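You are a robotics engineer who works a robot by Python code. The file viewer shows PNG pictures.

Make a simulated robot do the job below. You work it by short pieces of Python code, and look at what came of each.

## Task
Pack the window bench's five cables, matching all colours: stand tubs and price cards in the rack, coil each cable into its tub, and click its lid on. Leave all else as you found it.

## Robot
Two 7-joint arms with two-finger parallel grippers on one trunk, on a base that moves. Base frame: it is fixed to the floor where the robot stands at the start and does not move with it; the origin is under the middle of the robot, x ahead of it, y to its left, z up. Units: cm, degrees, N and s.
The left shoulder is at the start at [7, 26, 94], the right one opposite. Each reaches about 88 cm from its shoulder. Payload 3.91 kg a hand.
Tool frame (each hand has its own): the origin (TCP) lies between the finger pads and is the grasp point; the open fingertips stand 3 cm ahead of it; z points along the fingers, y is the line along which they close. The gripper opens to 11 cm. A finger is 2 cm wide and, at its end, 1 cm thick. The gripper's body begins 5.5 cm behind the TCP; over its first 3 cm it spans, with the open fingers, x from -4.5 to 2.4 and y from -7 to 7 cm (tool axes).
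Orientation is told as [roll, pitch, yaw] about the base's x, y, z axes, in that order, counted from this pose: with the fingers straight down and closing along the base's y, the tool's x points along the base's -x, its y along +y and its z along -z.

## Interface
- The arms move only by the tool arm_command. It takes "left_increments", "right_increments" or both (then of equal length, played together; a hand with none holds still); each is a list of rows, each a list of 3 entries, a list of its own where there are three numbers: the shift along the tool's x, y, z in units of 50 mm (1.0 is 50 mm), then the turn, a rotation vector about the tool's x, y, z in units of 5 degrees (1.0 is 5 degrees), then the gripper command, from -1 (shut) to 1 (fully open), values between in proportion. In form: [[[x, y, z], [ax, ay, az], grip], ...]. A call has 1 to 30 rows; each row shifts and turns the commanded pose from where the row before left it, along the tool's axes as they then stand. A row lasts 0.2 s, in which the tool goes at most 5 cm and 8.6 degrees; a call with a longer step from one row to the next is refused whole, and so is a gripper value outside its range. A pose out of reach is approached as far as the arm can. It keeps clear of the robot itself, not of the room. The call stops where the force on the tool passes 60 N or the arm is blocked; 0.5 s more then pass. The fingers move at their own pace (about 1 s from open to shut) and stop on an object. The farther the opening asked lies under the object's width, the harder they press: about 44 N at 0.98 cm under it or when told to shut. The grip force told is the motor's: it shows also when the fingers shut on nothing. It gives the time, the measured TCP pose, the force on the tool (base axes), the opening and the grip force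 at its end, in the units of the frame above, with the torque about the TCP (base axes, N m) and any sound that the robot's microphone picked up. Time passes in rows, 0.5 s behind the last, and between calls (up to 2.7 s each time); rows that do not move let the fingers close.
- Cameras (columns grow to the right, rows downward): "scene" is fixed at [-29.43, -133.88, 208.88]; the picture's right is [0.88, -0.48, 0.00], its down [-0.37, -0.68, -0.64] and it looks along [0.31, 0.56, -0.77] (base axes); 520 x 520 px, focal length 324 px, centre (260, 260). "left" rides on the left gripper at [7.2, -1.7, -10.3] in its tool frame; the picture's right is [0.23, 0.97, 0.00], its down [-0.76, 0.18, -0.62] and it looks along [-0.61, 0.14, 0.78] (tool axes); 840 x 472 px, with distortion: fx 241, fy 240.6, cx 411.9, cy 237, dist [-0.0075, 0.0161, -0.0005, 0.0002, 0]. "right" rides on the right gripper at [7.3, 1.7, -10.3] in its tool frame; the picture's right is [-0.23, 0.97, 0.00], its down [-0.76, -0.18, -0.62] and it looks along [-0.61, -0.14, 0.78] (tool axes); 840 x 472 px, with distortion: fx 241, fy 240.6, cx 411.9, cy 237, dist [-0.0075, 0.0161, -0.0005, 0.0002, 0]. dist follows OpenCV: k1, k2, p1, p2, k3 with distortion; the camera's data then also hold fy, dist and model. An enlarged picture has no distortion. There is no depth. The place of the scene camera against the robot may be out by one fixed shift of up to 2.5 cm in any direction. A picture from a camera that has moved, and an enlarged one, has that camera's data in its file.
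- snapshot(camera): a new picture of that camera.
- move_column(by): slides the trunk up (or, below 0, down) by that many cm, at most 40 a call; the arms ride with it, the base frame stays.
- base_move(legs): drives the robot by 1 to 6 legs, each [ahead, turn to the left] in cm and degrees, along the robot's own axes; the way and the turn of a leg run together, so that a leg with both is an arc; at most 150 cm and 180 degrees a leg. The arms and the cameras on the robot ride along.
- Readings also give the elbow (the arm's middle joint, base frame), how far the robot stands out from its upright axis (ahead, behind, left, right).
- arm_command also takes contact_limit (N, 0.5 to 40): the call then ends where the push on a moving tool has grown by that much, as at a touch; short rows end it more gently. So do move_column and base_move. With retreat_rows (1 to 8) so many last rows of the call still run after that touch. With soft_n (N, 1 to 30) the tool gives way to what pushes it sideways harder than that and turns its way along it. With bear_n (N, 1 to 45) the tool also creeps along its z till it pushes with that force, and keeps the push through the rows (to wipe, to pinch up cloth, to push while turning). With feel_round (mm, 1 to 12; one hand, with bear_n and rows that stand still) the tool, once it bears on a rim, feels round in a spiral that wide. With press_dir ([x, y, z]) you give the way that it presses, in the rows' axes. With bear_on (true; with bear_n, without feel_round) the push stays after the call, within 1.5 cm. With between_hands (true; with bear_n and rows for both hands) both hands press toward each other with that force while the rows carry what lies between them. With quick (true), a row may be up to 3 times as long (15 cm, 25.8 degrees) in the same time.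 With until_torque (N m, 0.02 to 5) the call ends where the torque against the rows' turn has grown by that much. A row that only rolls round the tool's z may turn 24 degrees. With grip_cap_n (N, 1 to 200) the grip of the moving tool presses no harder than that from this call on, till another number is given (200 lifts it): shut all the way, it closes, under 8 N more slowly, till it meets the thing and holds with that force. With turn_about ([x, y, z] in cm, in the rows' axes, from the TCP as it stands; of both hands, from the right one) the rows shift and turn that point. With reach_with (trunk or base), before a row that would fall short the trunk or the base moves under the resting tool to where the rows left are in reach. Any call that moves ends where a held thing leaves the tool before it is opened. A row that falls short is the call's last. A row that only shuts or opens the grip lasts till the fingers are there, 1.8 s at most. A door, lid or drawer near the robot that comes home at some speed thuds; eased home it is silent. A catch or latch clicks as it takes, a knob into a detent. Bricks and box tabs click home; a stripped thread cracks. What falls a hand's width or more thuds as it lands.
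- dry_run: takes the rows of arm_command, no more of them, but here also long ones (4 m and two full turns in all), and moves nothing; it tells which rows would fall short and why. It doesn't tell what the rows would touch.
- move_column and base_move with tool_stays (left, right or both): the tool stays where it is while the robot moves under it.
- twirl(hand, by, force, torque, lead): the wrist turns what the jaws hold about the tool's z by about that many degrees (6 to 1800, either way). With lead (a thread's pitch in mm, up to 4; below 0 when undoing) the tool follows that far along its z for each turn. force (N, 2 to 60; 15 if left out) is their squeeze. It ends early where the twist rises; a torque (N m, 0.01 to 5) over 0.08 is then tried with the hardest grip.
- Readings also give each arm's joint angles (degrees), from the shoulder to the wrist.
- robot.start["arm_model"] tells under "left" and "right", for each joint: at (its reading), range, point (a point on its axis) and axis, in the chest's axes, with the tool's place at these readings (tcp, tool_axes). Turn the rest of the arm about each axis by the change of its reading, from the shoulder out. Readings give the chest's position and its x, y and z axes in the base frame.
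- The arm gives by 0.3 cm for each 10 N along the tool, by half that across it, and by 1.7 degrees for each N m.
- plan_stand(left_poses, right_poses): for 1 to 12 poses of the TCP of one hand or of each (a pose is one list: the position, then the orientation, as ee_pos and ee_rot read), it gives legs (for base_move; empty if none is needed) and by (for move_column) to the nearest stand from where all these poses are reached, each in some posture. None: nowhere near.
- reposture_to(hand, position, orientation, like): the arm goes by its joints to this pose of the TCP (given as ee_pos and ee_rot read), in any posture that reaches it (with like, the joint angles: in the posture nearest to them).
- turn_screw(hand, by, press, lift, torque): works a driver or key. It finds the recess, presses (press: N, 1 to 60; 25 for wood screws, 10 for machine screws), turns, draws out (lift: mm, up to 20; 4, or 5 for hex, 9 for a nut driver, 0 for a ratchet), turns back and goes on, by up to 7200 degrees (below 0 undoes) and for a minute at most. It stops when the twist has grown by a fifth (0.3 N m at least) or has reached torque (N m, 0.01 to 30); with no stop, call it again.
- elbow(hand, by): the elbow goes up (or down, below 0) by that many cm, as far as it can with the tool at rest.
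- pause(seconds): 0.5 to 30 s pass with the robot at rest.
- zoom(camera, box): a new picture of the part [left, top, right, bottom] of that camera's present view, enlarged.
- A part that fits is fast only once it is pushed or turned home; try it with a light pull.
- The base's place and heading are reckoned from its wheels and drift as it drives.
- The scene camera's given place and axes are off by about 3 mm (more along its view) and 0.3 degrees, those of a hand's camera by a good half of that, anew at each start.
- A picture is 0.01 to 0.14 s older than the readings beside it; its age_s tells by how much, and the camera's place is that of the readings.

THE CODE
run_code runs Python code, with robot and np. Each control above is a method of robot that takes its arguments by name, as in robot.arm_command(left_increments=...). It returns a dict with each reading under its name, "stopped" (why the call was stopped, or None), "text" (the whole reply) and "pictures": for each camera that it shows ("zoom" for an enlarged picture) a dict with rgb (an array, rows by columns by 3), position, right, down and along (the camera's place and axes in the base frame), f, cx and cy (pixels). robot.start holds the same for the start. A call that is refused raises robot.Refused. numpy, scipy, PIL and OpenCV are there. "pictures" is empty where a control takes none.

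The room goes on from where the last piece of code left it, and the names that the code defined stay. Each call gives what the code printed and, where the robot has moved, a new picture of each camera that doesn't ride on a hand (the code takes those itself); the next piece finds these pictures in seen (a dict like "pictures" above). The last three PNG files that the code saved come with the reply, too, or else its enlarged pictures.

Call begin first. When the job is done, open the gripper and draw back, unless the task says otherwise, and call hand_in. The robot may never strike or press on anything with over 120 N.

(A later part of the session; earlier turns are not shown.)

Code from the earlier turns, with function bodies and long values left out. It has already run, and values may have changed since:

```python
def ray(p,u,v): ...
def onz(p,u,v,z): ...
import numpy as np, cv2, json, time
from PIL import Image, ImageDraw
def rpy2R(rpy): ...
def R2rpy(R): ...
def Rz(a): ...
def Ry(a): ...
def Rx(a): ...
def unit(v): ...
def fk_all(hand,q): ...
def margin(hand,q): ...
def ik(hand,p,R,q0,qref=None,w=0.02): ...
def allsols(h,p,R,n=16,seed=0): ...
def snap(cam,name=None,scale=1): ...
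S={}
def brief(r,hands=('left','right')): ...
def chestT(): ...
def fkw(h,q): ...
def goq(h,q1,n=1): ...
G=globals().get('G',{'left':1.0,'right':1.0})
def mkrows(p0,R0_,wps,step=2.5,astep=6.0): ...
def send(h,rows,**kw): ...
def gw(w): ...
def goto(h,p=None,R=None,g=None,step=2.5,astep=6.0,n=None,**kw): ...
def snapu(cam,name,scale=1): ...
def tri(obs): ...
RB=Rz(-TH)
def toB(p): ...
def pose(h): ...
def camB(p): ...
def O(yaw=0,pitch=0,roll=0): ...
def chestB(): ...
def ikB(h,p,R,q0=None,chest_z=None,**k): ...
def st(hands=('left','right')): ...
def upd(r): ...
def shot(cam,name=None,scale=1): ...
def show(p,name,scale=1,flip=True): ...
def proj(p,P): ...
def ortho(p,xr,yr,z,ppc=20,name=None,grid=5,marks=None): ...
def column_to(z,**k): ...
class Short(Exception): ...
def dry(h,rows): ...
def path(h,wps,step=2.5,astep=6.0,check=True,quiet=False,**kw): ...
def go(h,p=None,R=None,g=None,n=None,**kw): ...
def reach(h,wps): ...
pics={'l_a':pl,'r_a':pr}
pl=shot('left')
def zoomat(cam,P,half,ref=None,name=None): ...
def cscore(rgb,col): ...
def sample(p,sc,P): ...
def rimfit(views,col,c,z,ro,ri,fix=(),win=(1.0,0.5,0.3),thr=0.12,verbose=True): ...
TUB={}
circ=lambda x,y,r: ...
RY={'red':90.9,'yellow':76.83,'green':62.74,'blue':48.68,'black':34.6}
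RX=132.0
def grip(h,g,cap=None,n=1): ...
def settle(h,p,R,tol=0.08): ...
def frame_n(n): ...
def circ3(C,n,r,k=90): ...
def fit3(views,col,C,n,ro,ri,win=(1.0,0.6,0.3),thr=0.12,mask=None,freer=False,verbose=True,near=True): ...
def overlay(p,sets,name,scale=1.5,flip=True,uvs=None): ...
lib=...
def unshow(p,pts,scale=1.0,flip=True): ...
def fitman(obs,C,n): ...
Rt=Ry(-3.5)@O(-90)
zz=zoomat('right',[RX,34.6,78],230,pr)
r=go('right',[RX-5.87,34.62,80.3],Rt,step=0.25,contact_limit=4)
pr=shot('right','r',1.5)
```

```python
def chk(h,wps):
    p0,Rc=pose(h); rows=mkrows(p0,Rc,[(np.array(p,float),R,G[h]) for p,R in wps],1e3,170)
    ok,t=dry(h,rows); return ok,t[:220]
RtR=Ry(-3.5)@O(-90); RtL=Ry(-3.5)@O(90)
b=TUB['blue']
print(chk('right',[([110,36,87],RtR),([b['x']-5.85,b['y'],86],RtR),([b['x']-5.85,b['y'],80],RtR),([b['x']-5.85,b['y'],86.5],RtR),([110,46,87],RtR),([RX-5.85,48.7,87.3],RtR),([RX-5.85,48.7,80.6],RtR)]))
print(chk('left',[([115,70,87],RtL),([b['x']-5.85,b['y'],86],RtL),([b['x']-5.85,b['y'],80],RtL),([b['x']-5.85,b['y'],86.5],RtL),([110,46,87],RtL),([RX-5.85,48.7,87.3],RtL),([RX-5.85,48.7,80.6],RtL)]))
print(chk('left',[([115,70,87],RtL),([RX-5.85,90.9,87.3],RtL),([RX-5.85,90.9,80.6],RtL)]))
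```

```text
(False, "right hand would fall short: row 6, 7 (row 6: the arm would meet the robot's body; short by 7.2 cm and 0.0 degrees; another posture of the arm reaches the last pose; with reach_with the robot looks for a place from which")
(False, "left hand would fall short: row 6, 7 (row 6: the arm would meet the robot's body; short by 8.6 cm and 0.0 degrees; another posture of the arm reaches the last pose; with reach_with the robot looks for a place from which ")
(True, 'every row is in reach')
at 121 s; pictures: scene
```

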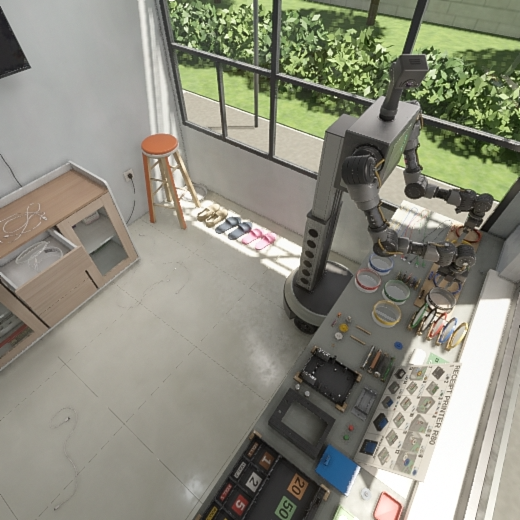

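```python
lib += r'''
for _h in ('left','right'): AM[_h]['range'][1]=[-7.0,147.0]
'''
exec(lib)
for cz in (137,131):
  for h,Rr in (('right',RtR),('left',RtL),('right',Ry(-3.5)@O(90)),('left',Ry(-3.5)@O(-90))):
    for P in ([RX-5.85,48.7,87.3],[RX-5.85,48.7,80.6]):
        q,ep,er,pts=ikB(h,P,Rr,q0=[20,10,-40,70,30,-90,60 if R2rpy(Rr)[2]*(1 if h=='left' else -1)>0 else -60],chest_z=cz)
        print(cz,h,R2rpy(Rr)[2].round(0),P[2],q.round(0),round(ep,1),round(er,1),pts[3].round(0))
```

```text
137 right -90.0 87.3 [ 30.  -7. -31.  67. -50. -83. 172.] 1.6 7.7 [102.  27. 106.]
137 right -90.0 80.6 [ 34.  -7. -39.  51. -45. -71. 172.] 0.7 3.1 [104.  28. 107.]
137 left 90.0 87.3 [ 23.  -7. -36.  78.   1. -94. 124.] 1.4 6.6 [ 97.  67. 103.]
137 left 90.0 80.6 [ 36.  -7. -36.  48. -50. -72. 172.] 0.0 0.2 [104.  67. 108.]
137 right 90.0 87.3 [ 61.  -6. -84.  50. -74. -30.  51.] 0.0 0.0 [114.  29. 119.]
137 right 90.0 80.6 [ 46.  -7. -59.  41. -60. -53.  19.] 0.4 1.5 [109.  29. 112.]
137 left -90.0 87.3 [ 23.  -7. -36.  78.   1. -94. -56.] 1.4 6.6 [ 97.  67. 104.]
137 left -90.0 80.6 [ 43.  -6. -50.  42. -59. -60.   9.] 0.0 0.0 [107.  67. 111.]
131 right -90.0 87.3 [  31.   -7.  -53.   81.   50. -108.   93.] 2.1 4.4 [102.  28. 100.]
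131 right -90.0 80.6 [ 30.  -7. -31.  65. -50. -82. 172.] 1.4 7.0 [102.  27. 100.]
131 left 90.0 87.3 [  31.   -7.  -49.   80.   49. -108.   89.] 1.0 2.6 [101.  66. 100.]
131 left 90.0 80.6 [ 31.  -7. -27.  64. -56. -84. 172.] 1.2 4.9 [101.  67. 100.]
131 right 90.0 87.3 [  31.   -7.  -53.   81.   50. -108.  -87.] 2.1 4.4 [102.  28. 100.]
131 right 90.0 80.6 [ 64.  -7. -94.  50. -70. -22.  55.] 0.0 0.0 [114.  29. 115.]
131 left -90.0 87.3 [  31.   -7.  -49.   80.   49. -108.  -91.] 1.0 2.7 [101.  66. 100.]
131 left -90.0 80.6 [ 50.  -4. -56.  50. -80. -55.  34.] 0.0 0.0 [110.  68. 108.]
at 121 s; pictures: none, as the robot has not moved
```

```python
lib += r'''
LOC=globals().get('LOC',{'th':63.1,'t':np.zeros(3)})
def setloc():
    global RB,tB
    RB=Rz(LOC['th']); tB=np.array(LOC['t'],float)
setloc()
def ptB(p): return RB@np.array(p,float)+tB
def pose(h): return ptB(S[h+'_ee_pos']), RB@rpy2R(S[h+'_ee_rot'])
def camB(p):
    q=dict(p)
    for k in ('right','down','along'): q[k]=RB@np.array(p[k],float)
    q['position']=ptB(p['position']); return q
def chestB():
    c,Rc=chestT(); return ptB(c), RB@Rc
def headB(): return S['robot x, y, heading'][2]+LOC['th']
def relocate(meas,true):
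    a=np.array(meas)[:,:2]; b=np.array(true)[:,:2]; ca,cb=a.mean(0),b.mean(0); A=a-ca; Bm=b-cb
    ang=np.degrees(np.arctan2((A[:,0]*Bm[:,1]-A[:,1]*Bm[:,0]).sum(),(A*Bm).sum())) if len(a)>1 else 0.0
    Rr=Rz(ang); t=np.r_[cb,0]-Rr@np.r_[ca,0]
    LOC['th']+=ang; LOC['t']=Rr@np.array(LOC['t'])+t; setloc()
    print('relocate: turn',round(ang,2),'shift at marks',(cb-ca).round(2),'res',((Rr[:2,:2]@a.T).T+t[:2]-b).round(2).tolist())
'''
exec(lib)
path('right',[([104,24,87.5],O(-60)),([100,18,87.5],O(0))])
column_to(141)
go('left',[122,80,90],O(0))
r=upd(robot.base_move(legs=[[0,-28]])); print(r['stopped'],headB()); st()
go('left',[124,62,90],O(0))
pl=shot('left','l',1.5)
m={c:rimfit([pl],c,(RX,RY[c]),76.0,6.47,5.86,fix=('z',),win=(1.0,0.6,0.3)) for c in ('yellow','green','blue')}
```

```text
Traceback (most recent call last):
  File "code41", line 25, in <module>
    path('right',[([104,24,87.5],O(-60)),([100,18,87.5],O(0))])
    ~~~~^^^^^^^^^^^^^^^^^^^^^^^^^^^^^^^^^^^^^^^^^^^^^^^^^^^^^^^
Short: right: right hand would fall short: row 20, 21, 22 (row 20: the arm would meet the robot's body; short by 0.7 cm and 6.0 degrees; another posture of the arm reaches the last pose; with reach_with the robot looks for a place from which the rows are in reach)
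at 121 s; pictures: scene
```

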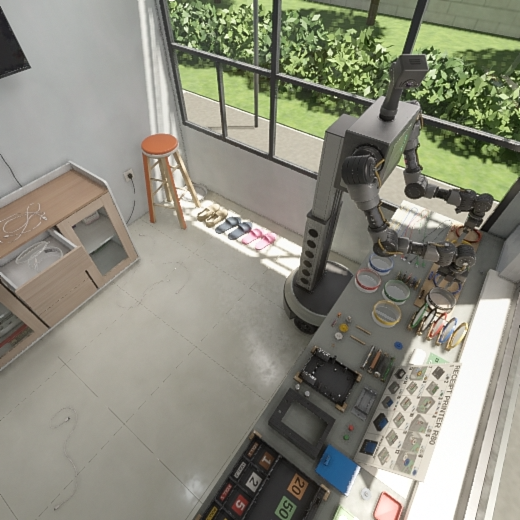

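```python
path('right',[([112,33,87.5],O(-90)),([100,20,87.5],O(-90))])
column_to(141)
go('left',[122,80,89],O(0))
r=upd(robot.base_move(legs=[[0,-28]])); print(r['stopped'],headB()); st()
go('left',[124,62,89],O(0))
pl=shot('left','l',1.5)
m={c:rimfit([pl],c,(RX,RY[c]),76.0,6.47,5.86,fix=('z',),win=(1.0,0.6,0.3)) for c in ('yellow','green','blue')}
```

```text
path left stopped: None err [-0.25 -0.08  0.24] 0.5
None -26.800000000000004
left B [131.73  53.74  89.2 ] rpy [  0.1  -0.1 -27.9] F [ 0.1 -0.5 -0.4] T [ 0.01 -0.02  0.03] w 11.02 gf 0.1 q [  14   -1   19   88  -28 -102    8] elb [102.  61. 105.]
right B [84.65 10.78 91.42] rpy [   0.1    0.  -117.9] F [-0.6 -0.6 -0.1] T [ 0.    0.   -0.01] w 2.64 gf 0.0 q [ -22    2   -1  129    6 -106   87] elb [ 57.  24. 105.]
t 129.1 chest [ 73.49  46.68 140.94] stopped None {}
yellow {'x': 131.75, 'y': 77.45, 'z': 76.0, 'ro': 6.59, 'ri': 5.76} n [73] med 0.037
green {'x': 131.85, 'y': 63.55, 'z': 76.0, 'ro': 6.28, 'ri': 5.84} n [84] med 0.054
blue {'x': 132.04, 'y': 49.11, 'z': 76.0, 'ro': 6.23, 'ri': 6.04} n [72] med 0.043
at 131 s; pictures: scene, l.png
```

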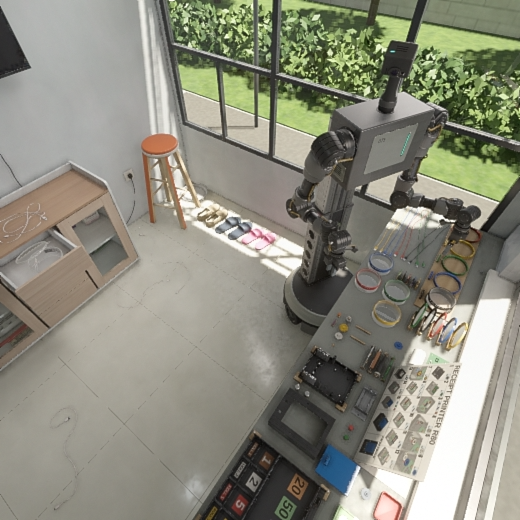

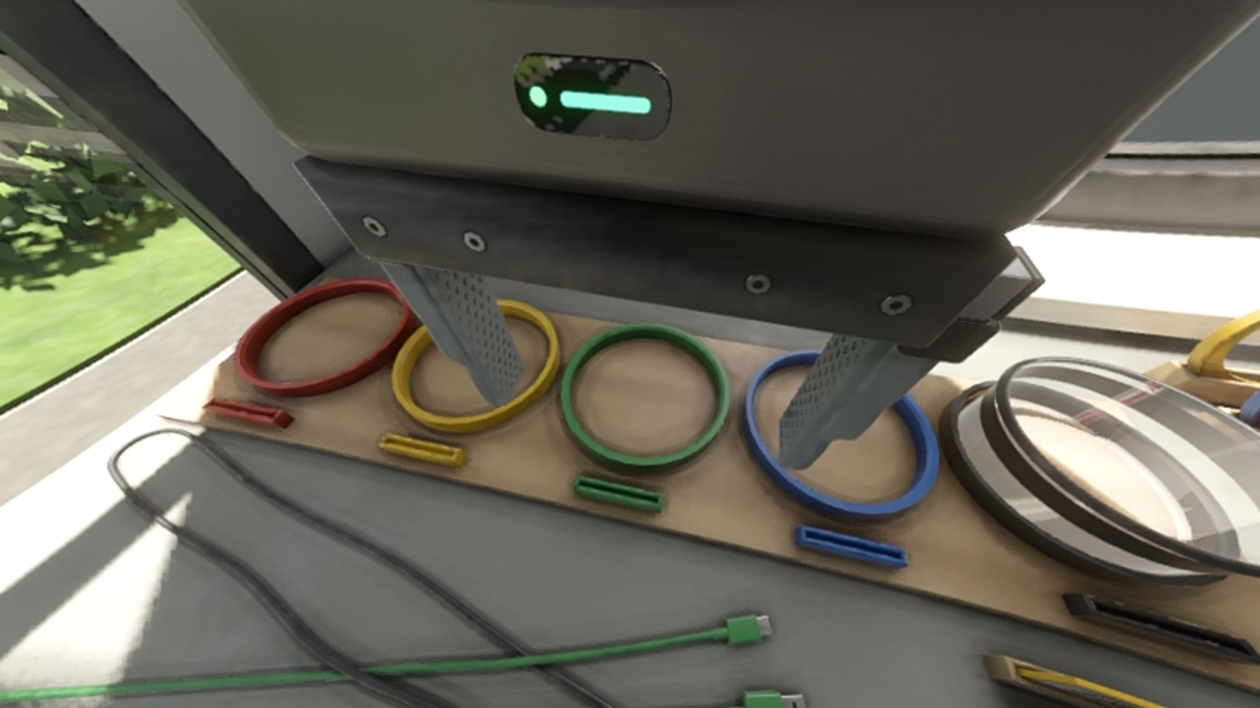

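```python
column_to(138)
SL={}; ims=[]; m={}
for c in ('black','blue','green','yellow','red'):
    y=min(RY[c]+2.3,88.5)
    go('left',[128.5,y,85.5],O(0),g=gw(9.5),quiet=True)
    pl=shot('left'); pics['slot_'+c]=pl
    z=zoomat('left',[123.7,RY[c]+.6,76],70,pl); pics['slotz_'+c]=z
    if c!='black': m[c]=rimfit([pl],c,(RX,RY[c]+.6),76.0,6.47,5.86,fix=('z',),win=(0.8,0.5,0.3))
    ortho(z,(122,125.5),(round(RY[c])-4,round(RY[c])+5),76.0,60,'tmp',grid=1); ims.append(np.array(Image.open('tmp.png')))
import os; os.remove('tmp.png')
Image.fromarray(np.vstack(ims)).save('slots.png'); st('left')
```

```text
blue {'x': 132.05, 'y': 49.32, 'z': 76.0, 'ro': 6.47, 'ri': 5.83} n [78] med 0.018
green {'x': 131.63, 'y': 63.48, 'z': 76.0, 'ro': 6.39, 'ri': 5.62} n [78] med 0.031
Traceback (most recent call last):
  File "code43", line 6, in <module>
    go('left',[128.5,y,85.5],O(0),g=gw(9.5),quiet=True)
    ~~^^^^^^^^^^^^^^^^^^^^^^^^^^^^^^^^^^^^^^^^^^^^^^^^^
Short: left: left hand would fall short: row 3, 4, 5, 6 (row 3: the arm would meet the robot's body; short by 1.1 cm and 0.0 degrees; another posture of the arm reaches the last pose; with reach_with the robot looks for a place from which the rows are in reach)
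at 138 s; pictures: scene, tmp.png
```

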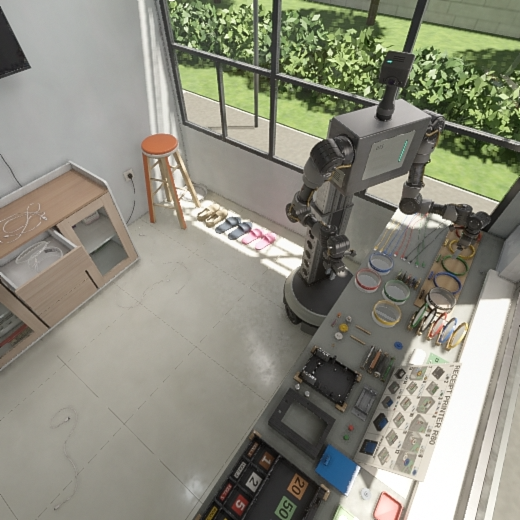

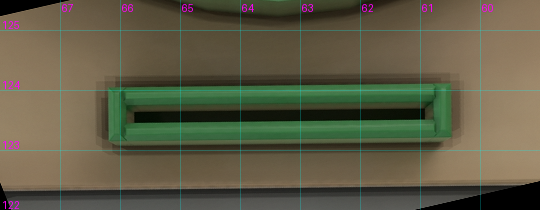

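```python
st('left')
for y in (65,72,79,88.5):
    for q0 in (S['left_joint angles'],[20,30,0,70,20,-95,-30],[20,40,-20,70,50,-95,-60]):
        q,ep,er,pts=ikB('left',[128.5,y,85.5],O(0),q0=q0,qref=q0); print(y,q.round(0),round(ep,1),pts[3].round(0))
column_to(142)
print(chk('left',[([128.5,79,85.5],O(0)),([128.5,88.5,85.5],O(0))]))
```

```text
left B [128.84  65.07  85.5 ] rpy [ 0.2 -0.1 -0.2] F [-0.5 -0.2 -0.1] T [-0.02  0.01  0.  ] w 9.49 gf 0.1 q [   8   -2   35   96  -27 -103   18] elb [ 99.  64. 101.]
t 138.2 chest [ 73.58  46.66 138.1 ] stopped None {}
65 [   7.   -2.   35.   97.  -27. -104.   18.] 0.0 [ 98.  64. 101.]
65 [   4.    9.    8.   97.   37. -104.  -18.] 0.0 [ 99.  70. 101.]
65 [   6.   16.   -6.   93.   66. -108.  -35.] 0.0 [102.  73. 102.]
72 [   8.   -1.   46.   97.  -28. -103.    8.] 0.0 [ 99.  65. 101.]
72 [   2.    9.   20.   96.   35. -104.  -28.] 0.0 [ 99.  71. 101.]
72 [   4.   17.    5.   92.   67. -108.  -46.] 0.0 [101.  75. 102.]
79 [  10.    3.   56.   93.  -30. -103.   -0.] 0.0 [101.  67. 101.]
79 [   3.   10.   32.   93.   32. -103.  -38.] 0.0 [ 99.  72. 101.]
79 [   3.   19.   16.   87.   71. -108.  -61.] 0.0 [102.  76. 103.]
88.5 [  11.   11.   67.   85.  -33. -101.   -8.] 0.0 [103.  72. 102.]
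88.5 [   6.   14.   47.   86.   26. -101.  -48.] 0.0 [102.  74. 102.]
88.5 [   6.   19.   35.   79.   63. -103.  -74.] 0.0 [104.  77. 103.]
(True, 'every row is in reach')
at 139 s; pictures: scene
```

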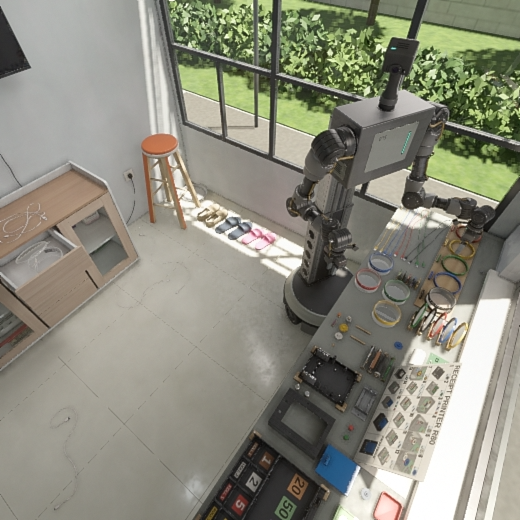

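```python
for c in ('yellow','red'):
    y=min(RY[c]+2.3,88.5)
    go('left',[128.5,y,85.5],O(0),g=gw(9.5),quiet=True)
    pl=shot('left'); pics['slot_'+c]=pl
    z=zoomat('left',[123.7,RY[c]+.6,76],70,pl); pics['slotz_'+c]=z
    m[c]=rimfit([pl],c,(RX,RY[c]+.6),76.0,6.47,5.86,fix=('z',),win=(0.8,0.5,0.3))
    ortho(z,(122,125.5),(round(RY[c])-4,round(RY[c])+5),76.0,60,'tmp',grid=1); ims.append(np.array(Image.open('tmp.png')))
Image.fromarray(np.vstack(ims)).save('slots.png'); st('left'); show(pl,'l',1.5)
```

```text
yellow {'x': 131.68, 'y': 77.4, 'z': 76.0, 'ro': 6.59, 'ri': 5.79} n [76] med 0.02
red {'x': 131.5, 'y': 91.41, 'z': 76.0, 'ro': 6.5, 'ri': 5.85} n [78] med 0.017
left B [128.74  88.87  85.64] rpy [0.1 0.  0.3] F [ 0.5 -1.   0.5] T [-0.01  0.02  0.01] w 9.49 gf 0.2 q [  8  13  63  77 -32 -93  -6] elb [102.  74. 106.]
t 142.4 chest [ 73.51  46.73 141.85] stopped None {}
at 142 s; pictures: scene, tmp.png, slots.png, l.png
```

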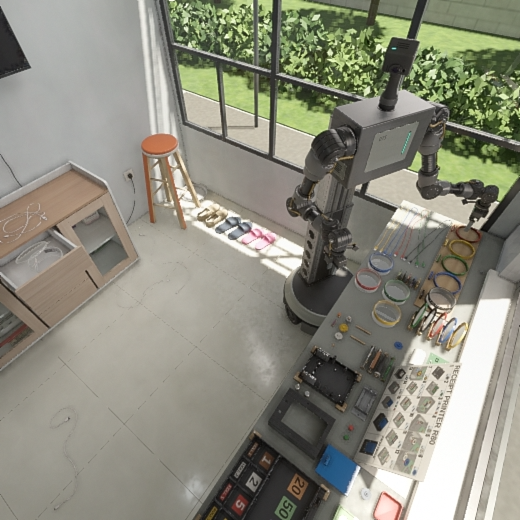

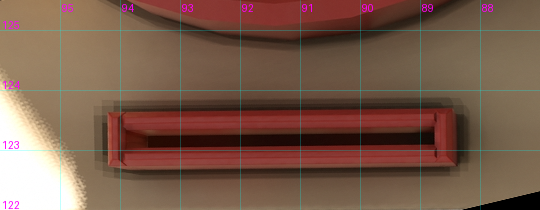

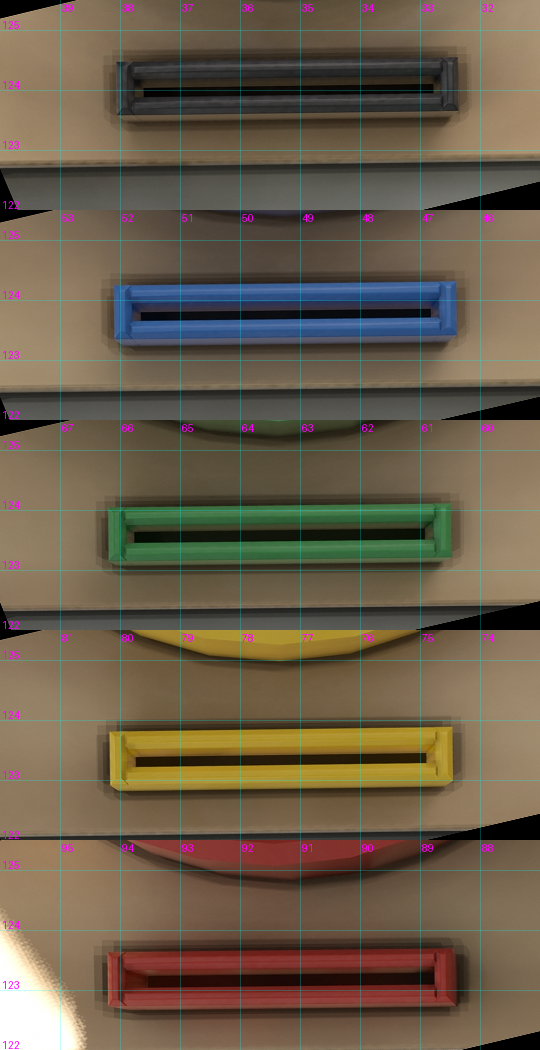

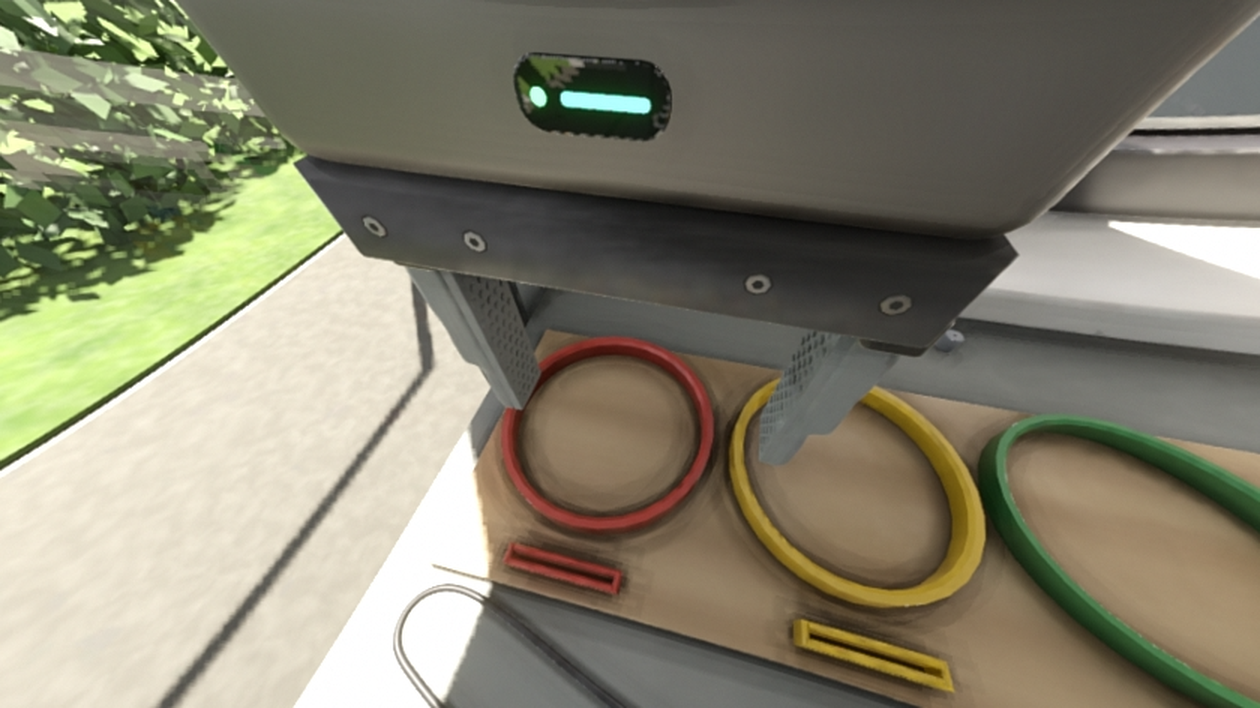

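```python
RY={'red':90.78,'yellow':76.75,'green':62.72,'blue':48.69,'black':34.66}; SX=123.75
meas=[(124.07,35.22),(123.84,49.25),(123.62,63.34),(123.41,77.32),(123.22,91.35)]
relocate(meas,[(SX,RY[c]) for c in ('black','blue','green','yellow','red')])
print(headB())
go('left',[120,74,86],O(45),g=gw(3.2)); go('left',[112,62,86],O(90))
column_to(140); st('left')
for c in ('blue','red','green','yellow'):
    b=TUB[c]
    print(c,chk('left',[([105,50,86],RtL),([b['x']-5.85,b['y'],86],RtL),([b['x']-5.85,b['y'],80],RtL),([b['x']-5.85,b['y'],87],RtL),([108,48,87.3],RtL),([RX-5.85,RY[c],87.3],RtL),([RX-5.85,RY[c],80.6],RtL)]))
```

```text
relocate: turn -0.87 shift at marks [ 0.12 -0.58] res [[0.01, -0.02], [-0.01, -0.02], [-0.01, 0.04], [-0.01, -0.0], [0.01, -0.0]]
-27.56959765916195
  path left stopped: None err [-0.12 -0.35  0.09] 0.3
left B [111.97  61.89  83.9 ] rpy [ 0.   0.3 90.1] F [ 0.1 -0.5  0.1] T [ 0.01  0.03 -0.02] w 3.2 gf 0.1 q [-20  -6  14 115   0 -95 103] elb [ 82.  67. 103.]
t 147.5 chest [ 73.39  46.84 139.91] stopped None {}
blue (True, 'every row is in reach')
red (False, "left hand would fall short: row 2, 3, 4 (row 2: the arm would meet the robot's body; short by 0.7 cm and 0.0 degrees; another posture of the arm reaches the last pose; with reach_with the robot looks for a place from whi")
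green (True, 'every row is in reach')
yellow (False, "left hand would fall short: row 2, 3, 4, 5 (row 2: the arm would meet the robot's body; short by 12.8 cm and 0.0 degrees; another posture of the arm reaches the last pose; with reach_with the robot looks for a place from")
at 147 s; pictures: scene
```

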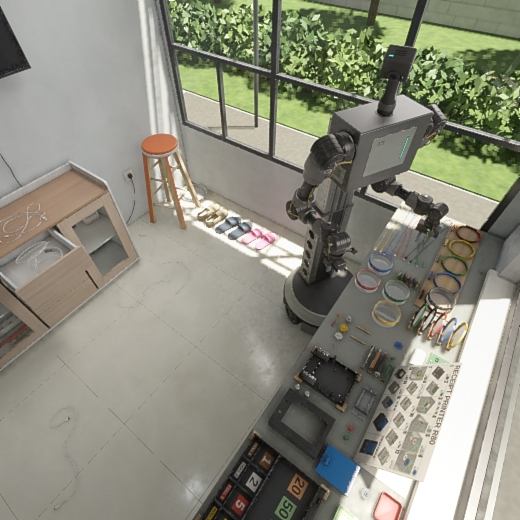

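```python
lib += r'''
def tubR(h,phi,tilt=3.5): return Rz(phi-180)@Ry(-tilt)@O(90 if h=='left' else -90)
def tubP(xy,phi,z,r=5.85): return np.array([xy[0]+r*np.cos(np.radians(phi)),xy[1]+r*np.sin(np.radians(phi)),z])
def tub_pick(h,c,xy,phi=180,zl=87.3):
    R=tubR(h,phi)
    go(h,tubP(xy,phi,85),R,g=gw(3.2)); 
    p=shot(h); f=rimfit([p],c,xy,79.2,6.0,5.74,fix=('z','ri'),win=(0.8,0.5,0.3))
    if np.hypot(f['x']-xy[0],f['y']-xy[1])>0.7 or abs(f['ro']-6.0)>0.15: raise Exception('tub not where expected')
    xy=(f['x'],f['y'])
    r=go(h,tubP(xy,phi,80.0),R,step=1.0,contact_limit=6)
    if r['stopped']: raise Exception('touch on the way down')
    grip(h,-1,cap=25,n=3); st(h)
    go(h,tubP(xy,phi,zl),R,step=1.2)
    return tub_inhand(h,c,phi)
def tub_inhand(h,c,phi,name='z1'):
    p,R=pose(h); C0=tubP(p,phi+180,p[2]-0.85); pic=shot(h); z=zoomat(h,C0,260,pic)
    C,n,A=fit3([z],c,C0,[0,0,1],6.02,5.74,win=(0.6,0.4,0.25))
    overlay(z,[circ3(C,n,6.02),circ3(C-5.0*n,n,5.5)],name,scale=1.2,uvs=A[:,8:10])
    print('in hand offset from nominal',C-C0)
    return C-C0
def tub_put(h,xy,zb,phi=180):
    R=tubR(h,phi); zt=80.0+zb-74.0
    go(h,tubP(xy,phi,zt+2.0),R,step=1.5); settle(h,tubP(xy,phi,zt+2.0),R)
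    r=go(h,tubP(xy,phi,zt-0.5),R,step=0.25,contact_limit=4,quiet=True); st(h)
    p,_=pose(h)
    if abs(p[2]-zt)>0.35: raise Exception('touched at odd height')
    grip(h,gw(2.6),n=2)
    go(h,tubP(xy,phi,zt+4.8,6.05),R,step=1.5)
'''
exec(lib)
b=TUB['blue']
go('left',[105,50,86],RtL)
tub_pick('left','blue',(b['x'],b['y']))
path('left',[([108,48,87.3],RtL),([RX-5.85,RY['blue'],87.3],RtL),([RX-5.85,RY['blue'],83.2],RtL)],step=2.0)
st('left')
```

```text
path left stopped: None err [ 0.14  0.21 -0.2 ] 0.4
  path left stopped: None err [ 0.09 -0.25  0.28] 0.5
blue {'x': 99.96, 'y': 39.62, 'z': 79.2, 'ro': 6.0, 'ri': 5.74} n [77] med 0.025
left B [94.01 39.8  80.06] rpy [-3.2  0.4 89.8] F [-0.  -0.1  0.4] T [ 0.01  0.04 -0.01] w 0.67 gf 29.4 q [  0  11 -73 100  32 -90 159] elb [ 96.  69. 102.]
t 155.4 chest [ 73.43  46.83 139.88] stopped None {}
blue C [99.82 39.4  86.51] n [-0.03 -0.02  1.  ] tilt 1.9 ro 6.02 N [66] med 0.012
in hand offset from nominal [-0.06 -0.18  0.09]
left B [126.23  48.66  83.38] rpy [-3.5  0.2 89.7] F [-0.8  0.1 -0.9] T [-0.01 -0.03  0.02] w 0.67 gf 29.1 q [  8   2 -13  86  45 -92  85] elb [100.  62. 103.]
t 162.1 chest [ 73.46  46.81 139.86] stopped None {}
at 162 s; pictures: scene, z1.png
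```

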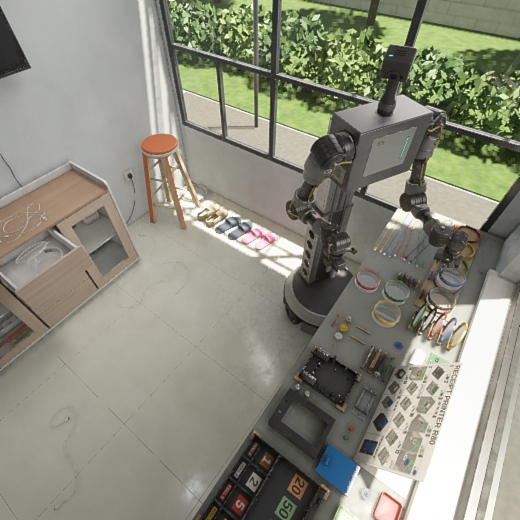

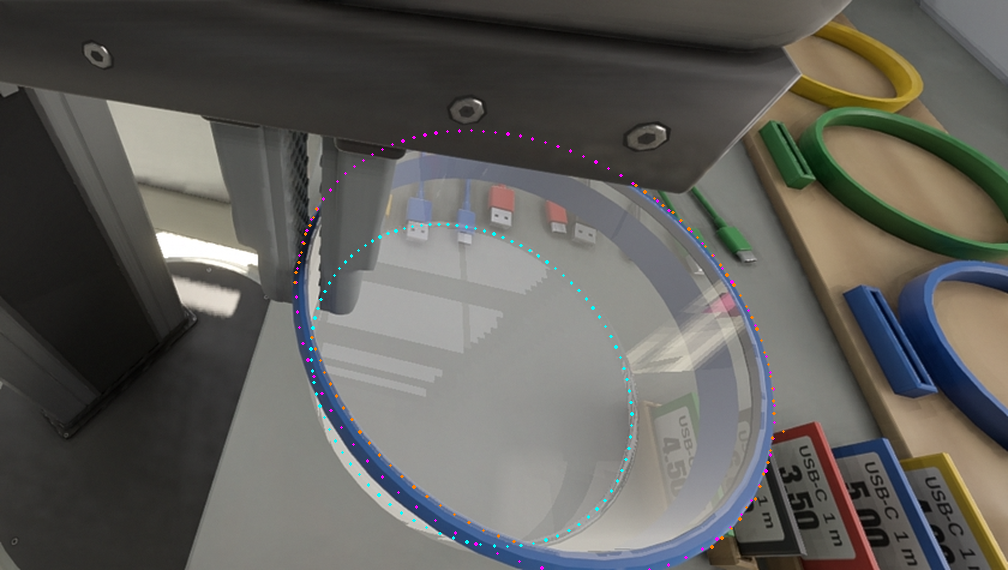

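```python
tub_put('left',(RX,RY['blue']+0.1),74.8)
go('left',[122,48,87],RtL)
pl=shot('left'); rimfit([pl],'blue',(RX,RY['blue']),80.0,6.0,5.74,fix=('z','ri'))
b=TUB['red']; xy=(b['x']-0.2,b['y'])
for phi in (150,135,120):
    R=tubR('left',phi)
    print(phi,chk('left',[([104,44,86],R),(tubP(xy,phi,85),R),(tubP(xy,phi,80),R),(tubP(xy,phi,87.3),R),([104,50,87.3],RtL),([RX-5.85,RY['red'],87.3],RtL),([RX-5.85,RY['red'],80.6],RtL)]))
```

```text
left B [126.25  48.96  80.79] rpy [-3.5  0.1 90.2] F [ 0.5 -0.5  0.8] T [0.   0.   0.03] w 0.67 gf 29.8 q [  8  -2  -7  81  43 -86  83] elb [ 99.  60. 103.]
t 165.7 chest [ 73.39  46.81 139.83] stopped stopped in row 10 (left hand): the force on the tool changed by as much as was asked; the commanded pose now lies on the row's line, as far along as the tool got {}
blue {'x': 131.97, 'y': 48.64, 'z': 80.0, 'ro': 5.97, 'ri': 5.74} n [88] med 0.03
150 (True, 'every row is in reach')
135 (True, 'every row is in reach')
120 (True, 'every row is in reach')
at 169 s; pictures: scene
```

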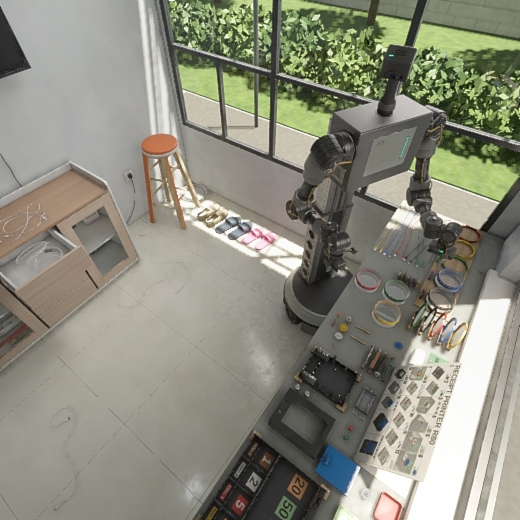

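```python
go('right',[80,-2,90],O(-118))
phi=135; R=tubR('left',phi)
go('left',[104,44,86],R)
d=tub_pick('left','red',xy,phi)
path('left',[([104,50,87.3],RtL),([118,80,87.3],RtL),([RX-5.85,RY['red'],87.3],RtL),([RX-5.85,RY['red'],83.2],RtL)],step=2.0)
st('left')
d=tub_inhand('left','red',180)
```

```text
path right stopped: None err [ 0.28 -0.04 -0.13] 0.3
red {'x': 99.0, 'y': 25.75, 'z': 79.2, 'ro': 6.01, 'ri': 5.74} n [78] med 0.023
left B [94.94 29.88 80.  ] rpy [-3.2  0.  44.9] F [-0.5 -0.2  1.1] T [ 0.02 -0.    0.03] w 0.67 gf 26.0 q [  2  -4 -65  85  31 -87 106] elb [ 93.  59. 102.]
t 178.8 chest [ 73.32  46.79 139.81] stopped None {}
red C [98.83 25.63 86.57] n [-0.02  0.02  1.  ] tilt 1.4 ro 6.02 N [59] med 0.016
in hand offset from nominal [-0.18 -0.06  0.13]
left B [126.22  90.79  83.41] rpy [-3.9 -0.2 89.9] F [0.2 0.8 0.2] T [ 0.03  0.02 -0.02] w 0.67 gf 25.9 q [ 10  12  56  78  55 -90   6] elb [104.  70. 104.]
t 189.2 chest [ 73.39  46.88 139.95] stopped None {}
red C [131.91  90.44  82.7 ] n [-0.04 -0.01  1.  ] tilt 2.3 ro 6.02 N [65] med 0.007
in hand offset from nominal [-0.15 -0.35  0.14]
at 189 s; pictures: scene, z1.png
```

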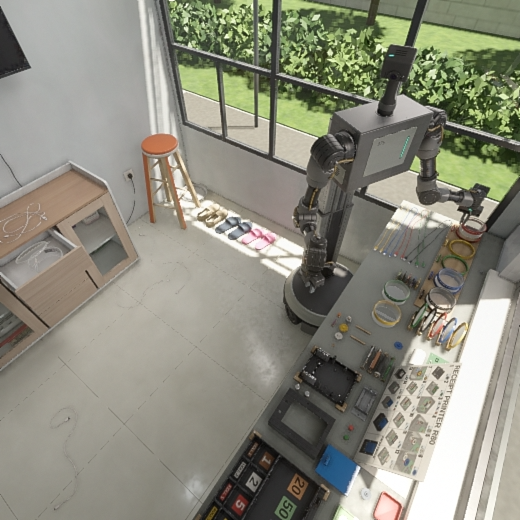

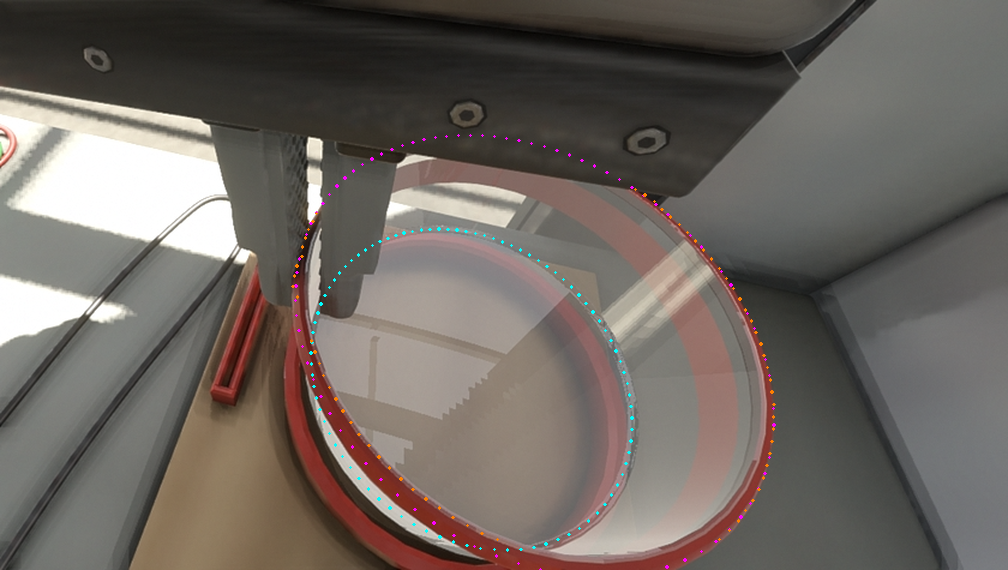

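```python
tub_put('left',(RX-0.05,RY['red']+0.15),74.8)
go('left',[124,88,86.5],RtL)
pl=shot('left'); rimfit([pl],'red',(RX,RY['red']),80.0,6.0,5.74,fix=('z','ri'))
b=TUB['green']; xy=(b['x']-0.2,b['y'])
phi=160; R=tubR('left',phi)
print(phi,chk('left',[([110,50,86],R),(tubP(xy,phi,85),R),(tubP(xy,phi,80),R),(tubP(xy,phi,87.3),R),([108,50,87.3],RtL),([RX-5.85,RY['green'],87.3],RtL),([RX-5.85,RY['green'],80.6],RtL)]))
go('left',[110,50,86],R)
d=tub_pick('left','green',xy,phi)
path('left',[([108,50,87.3],RtL),([RX-5.85,RY['green'],87.3],RtL),([RX-5.85,RY['green'],83.2],RtL)],step=2.0)
st('left')
d=tub_inhand('left','green',180)
```

```text
left B [126.08  90.95  80.64] rpy [-3.4  0.1 90.3] F [ 0.9 -0.6 -0.2] T [-0.01  0.03  0.03] w 0.67 gf 26.4 q [ 14  10  63  72  50 -82   5] elb [106.  69. 105.]
t 192.9 chest [ 73.35  46.85 139.95] stopped stopped in row 11 (left hand): the force on the tool changed by as much as was asked; the commanded pose now lies on the row's line, as far along as the tool got {}
red {'x': 131.96, 'y': 90.58, 'z': 80.0, 'ro': 6.03, 'ri': 5.74} n [68] med 0.029
160 (True, 'every row is in reach')
  path left stopped: None err [0.09 0.25 0.39] 0.2
green {'x': 112.96, 'y': 27.16, 'z': 79.2, 'ro': 6.04, 'ri': 5.74} n [77] med 0.027
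left B [107.39  29.02  79.82] rpy [-3.3 -0.2 70.1] F [-0.2  1.1  0.4] T [ 0.04  0.   -0.03] w 0.58 gf 23.7 q [  8  -7 -46  77  23 -85 121] elb [ 96.  56. 103.]
t 206.5 chest [ 73.31  46.76 139.86] stopped None {}
green C [112.75  27.17  86.87] n [-0.02  0.02  1.  ] tilt 1.6 ro 6.02 N [64] med 0.017
in hand offset from nominal [-0.27 -0.21  0.38]
left B [126.22  62.57  83.25] rpy [-3.2  0.1 89.4] F [-0.4  0.2 -0.5] T [0.03 0.02 0.01] w 0.57 gf 23.8 q [  1   4   8  94  42 -94  67] elb [ 97.  66. 102.]
t 214.0 chest [ 73.31  46.77 139.86] stopped None {}
green C [131.96  62.26  82.61] n [-0.02  0.    1.  ] tilt 1.1 ro 6.02 N [65] med 0.007
in hand offset from nominal [-0.1  -0.31  0.21]
at 214 s; pictures: scene, z1.png
```

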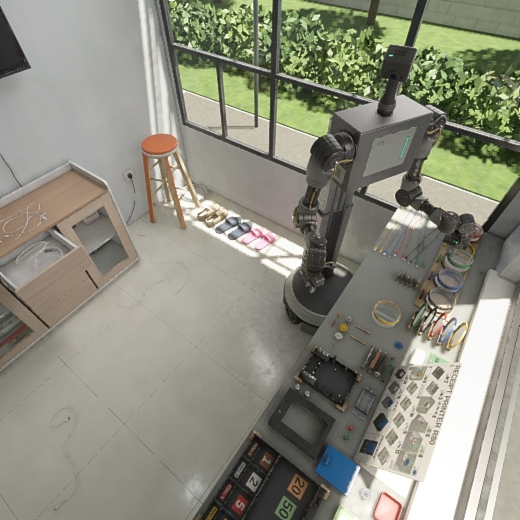

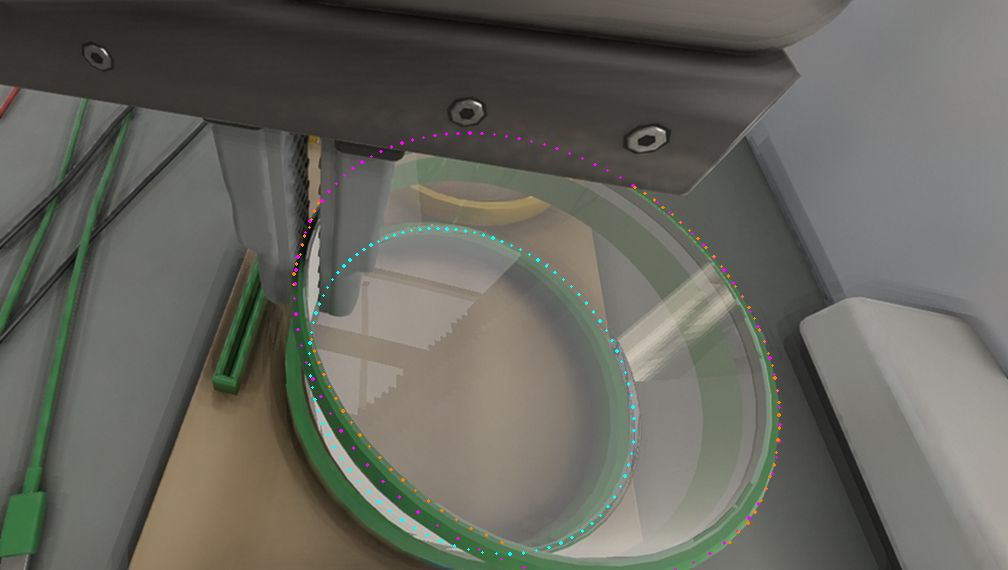

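```python
tub_put('left',(RX-0.03,RY['green']+0.15),74.8)
go('left',[124,62,86.5],RtL)
pl=shot('left'); rimfit([pl],'green',(RX,RY['green']),80.0,6.0,5.74,fix=('z','ri'))
go('left',[114,76,86.5],RtL)
b=TUB['yellow']; xy=(b['x']-0.1,b['y'])
for phi,dst in ((180,(104,30)),(180,(102,28)),(200,(102,30))):
    R=tubR('right',phi)
    print(phi,dst,chk('right',[([95,12,88],R),(tubP(xy,phi,85),R),(tubP(xy,phi,80),R),(tubP(xy,phi,83),R),(tubP(dst,phi,83),R),(tubP(dst,phi,79.8),R),(tubP(dst,phi,86),R)]))
```

```text
left B [126.21  62.85  80.64] rpy [-3.6  0.2 90. ] F [-0.4  0.2 -0.6] T [-0.    0.01 -0.01] w 0.57 gf 23.9 q [  2  -1  14  90  40 -87  63] elb [ 96.  64. 102.]
t 217.8 chest [ 73.31  46.77 139.86] stopped stopped in row 10 (left hand): the force on the tool changed by as much as was asked; the commanded pose now lies on the row's line, as far along as the tool got {}
green {'x': 132.12, 'y': 62.53, 'z': 80.0, 'ro': 6.05, 'ri': 5.74} n [75] med 0.026
180 (104, 30) (True, 'every row is in reach')
180 (102, 28) (True, 'every row is in reach')
200 (102, 30) (True, 'every row is in reach')
at 223 s; pictures: scene
```

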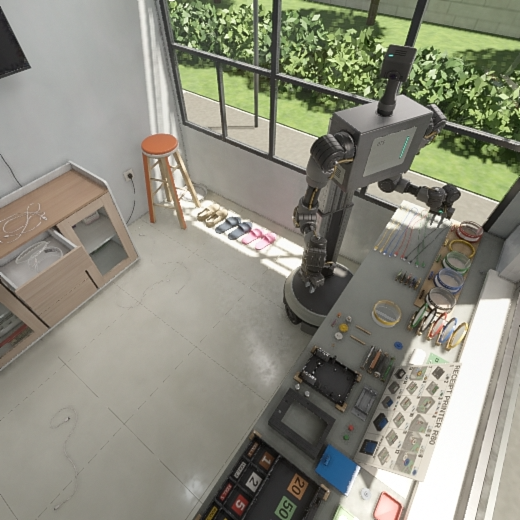

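```python
phi=180; R=tubR('right',phi); dst=(102,28)
go('right',[95,12,88],R)
d=tub_pick('right','yellow',xy,phi,zl=84)
go('right',tubP(dst,phi,84),R,step=2)
tub_put('right',dst,74.0,phi)
path('right',[([92,20,88],R),([80,-2,89],O(-118))])
st()
```

```text
yellow {'x': 113.8, 'y': 13.02, 'z': 79.2, 'ro': 6.03, 'ri': 5.74} n [78] med 0.018
right B [107.86  13.01  79.97] rpy [  3.4   0.3 -89.7] F [ 0.  -0.1  0.4] T [ 0.    0.   -0.02] w 0.62 gf 32.1 q [  8  -4 -16  79   5 -85  73] elb [ 77.  18. 103.]
t 231.1 chest [ 73.32  46.79 139.86] stopped None {}
yellow C [113.71  12.69  83.08] n [-0.01  0.01  1.  ] tilt 1.0 ro 6.02 N [76] med 0.02
in hand offset from nominal [-0.11 -0.25  0.05]
right B [96.18 28.08 80.2 ] rpy [  3.7  -0.3 -90.3] F [ 0.5  0.2 -0.2] T [ 0.03 -0.03  0.01] w 0.63 gf 26.0 q [ -5   7 -48  99  14 -87  97] elb [ 66.  18. 102.]
t 239.0 chest [ 73.32  46.79 139.86] stopped stopped in row 10 (right hand): the force on the tool changed by as much as was asked; the commanded pose now lies on the row's line, as far along as the tool got {}
  path right stopped: None err [-0.25  0.11 -0.3 ] 0.4
left B [113.95  76.02  86.48] rpy [-3.3 -0.1 90.1] F [-0.1 -0.7  0.1] T [ 0.    0.   -0.01] w 2.6 gf 0.0 q [ -18    0   26  116   49 -100   45] elb [ 85.  71. 103.]
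right B [79.75 -1.89 88.7 ] rpy [   0.1    0.2 -118.3] F [-0.4  0.5  0.5] T [-0.04  0.02 -0.04] w 2.55 gf 0.1 q [ -15    8   12  118   37 -108   45] elb [ 59.  18. 103.]
t 244.4 chest [ 73.35  46.73 139.86] stopped None {}
at 244 s; pictures: scene, z1.png
```

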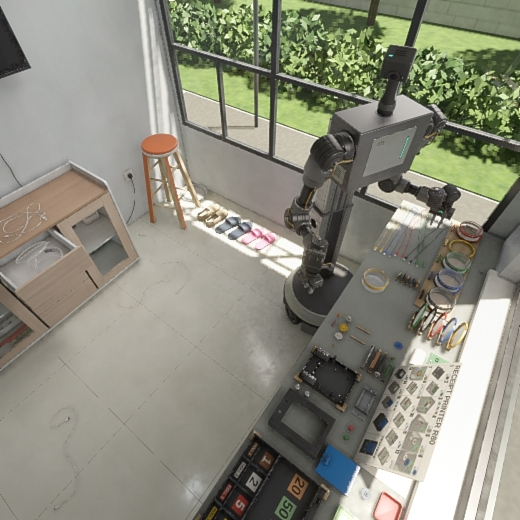

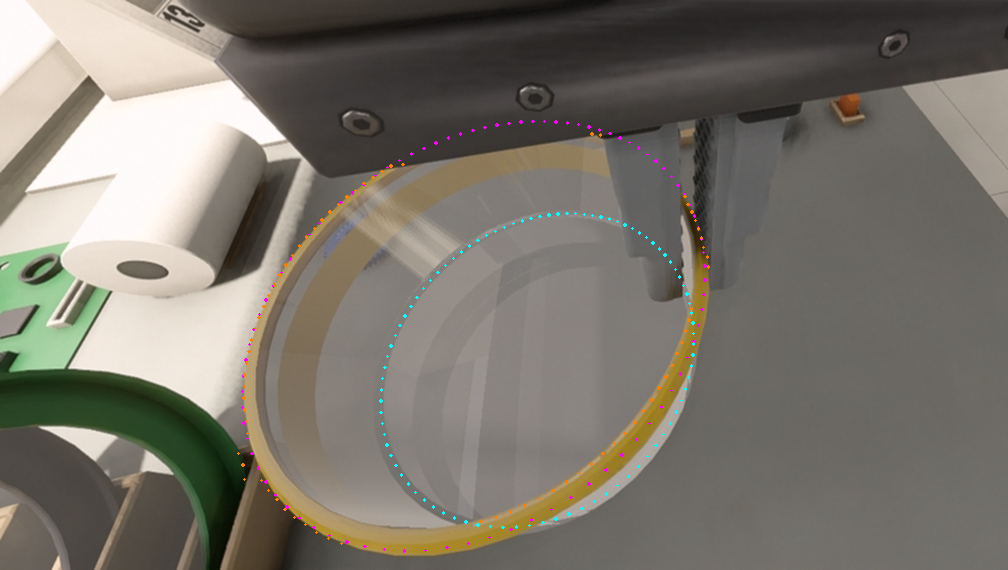

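```python
phi=140; R=tubR('left',phi)
go('left',[106,46,86],R)
d=tub_pick('left','yellow',(102,27.9),phi)
path('left',[([106,50,87.3],RtL),([118,74,87.3],RtL),([RX-5.85,RY['yellow'],87.3],RtL),([RX-5.85,RY['yellow'],83.2],RtL)],step=2.0)
st('left')
d=tub_inhand('left','yellow',180)
if np.abs(d[:2]-np.array([-0.1,-0.28])).max()<0.25:
    tub_put('left',(RX-0.03,RY['yellow']+0.12),74.8)
    go('left',[124,76,86.5],RtL)
    pl=shot('left','l',1.5); rimfit([pl],'yellow',(RX,RY['yellow']),80.0,6.0,5.74,fix=('z','ri'))
```

```text
yellow {'x': 101.87, 'y': 27.79, 'z': 79.2, 'ro': 5.96, 'ri': 5.74} n [78] med 0.028
left B [97.39 31.6  79.81] rpy [-3.3  0.  49.9] F [-0.4 -0.6 -1. ] T [-0.01  0.02 -0.03] w 0.48 gf 26.6 q [  2  -1 -60  88  19 -87 118] elb [ 94.  61. 102.]
t 254.1 chest [ 73.25  46.86 139.82] stopped None {}
yellow C [101.67  27.88  86.85] n [-0.02  0.01  1.  ] tilt 1.2 ro 6.02 N [59] med 0.018
in hand offset from nominal [-0.26 -0.04  0.35]
left B [126.08  76.68  83.39] rpy [-3.5  0.2 90. ] F [-1.3 -0.  -0.3] T [0.02 0.04 0.  ] w 0.48 gf 26.8 q [  3   5  30  91  57 -94  30] elb [ 98.  67. 103.]
t 263.3 chest [ 73.42  46.78 139.88] stopped None {}
yellow C [131.71  76.29  82.51] n [-0.03 -0.    1.  ] tilt 1.7 ro 6.02 N [64] med 0.004
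in hand offset from nominal [-0.23 -0.39 -0.03]
left B [126.27  76.91  80.57] rpy [-3.6  0.1 90. ] F [-0.7 -0.1 -0.3] T [-0.   -0.02  0.  ] w 0.48 gf 26.4 q [  7   1  39  85  53 -86  26] elb [100.  64. 103.]
t 267.1 chest [ 73.35  46.68 139.87] stopped stopped in row 11 (left hand): the force on the tool changed by as much as was asked; the commanded pose now lies on the row's line, as far along as the tool got {}
  path left stopped: None err [ 0.35 -0.13  0.04] 0.6
yellow {'x': 132.28, 'y': 76.45, 'z': 80.0, 'ro': 6.03, 'ri': 5.74} n [75] med 0.033
at 270 s; pictures: scene, z1.png, l.png
```

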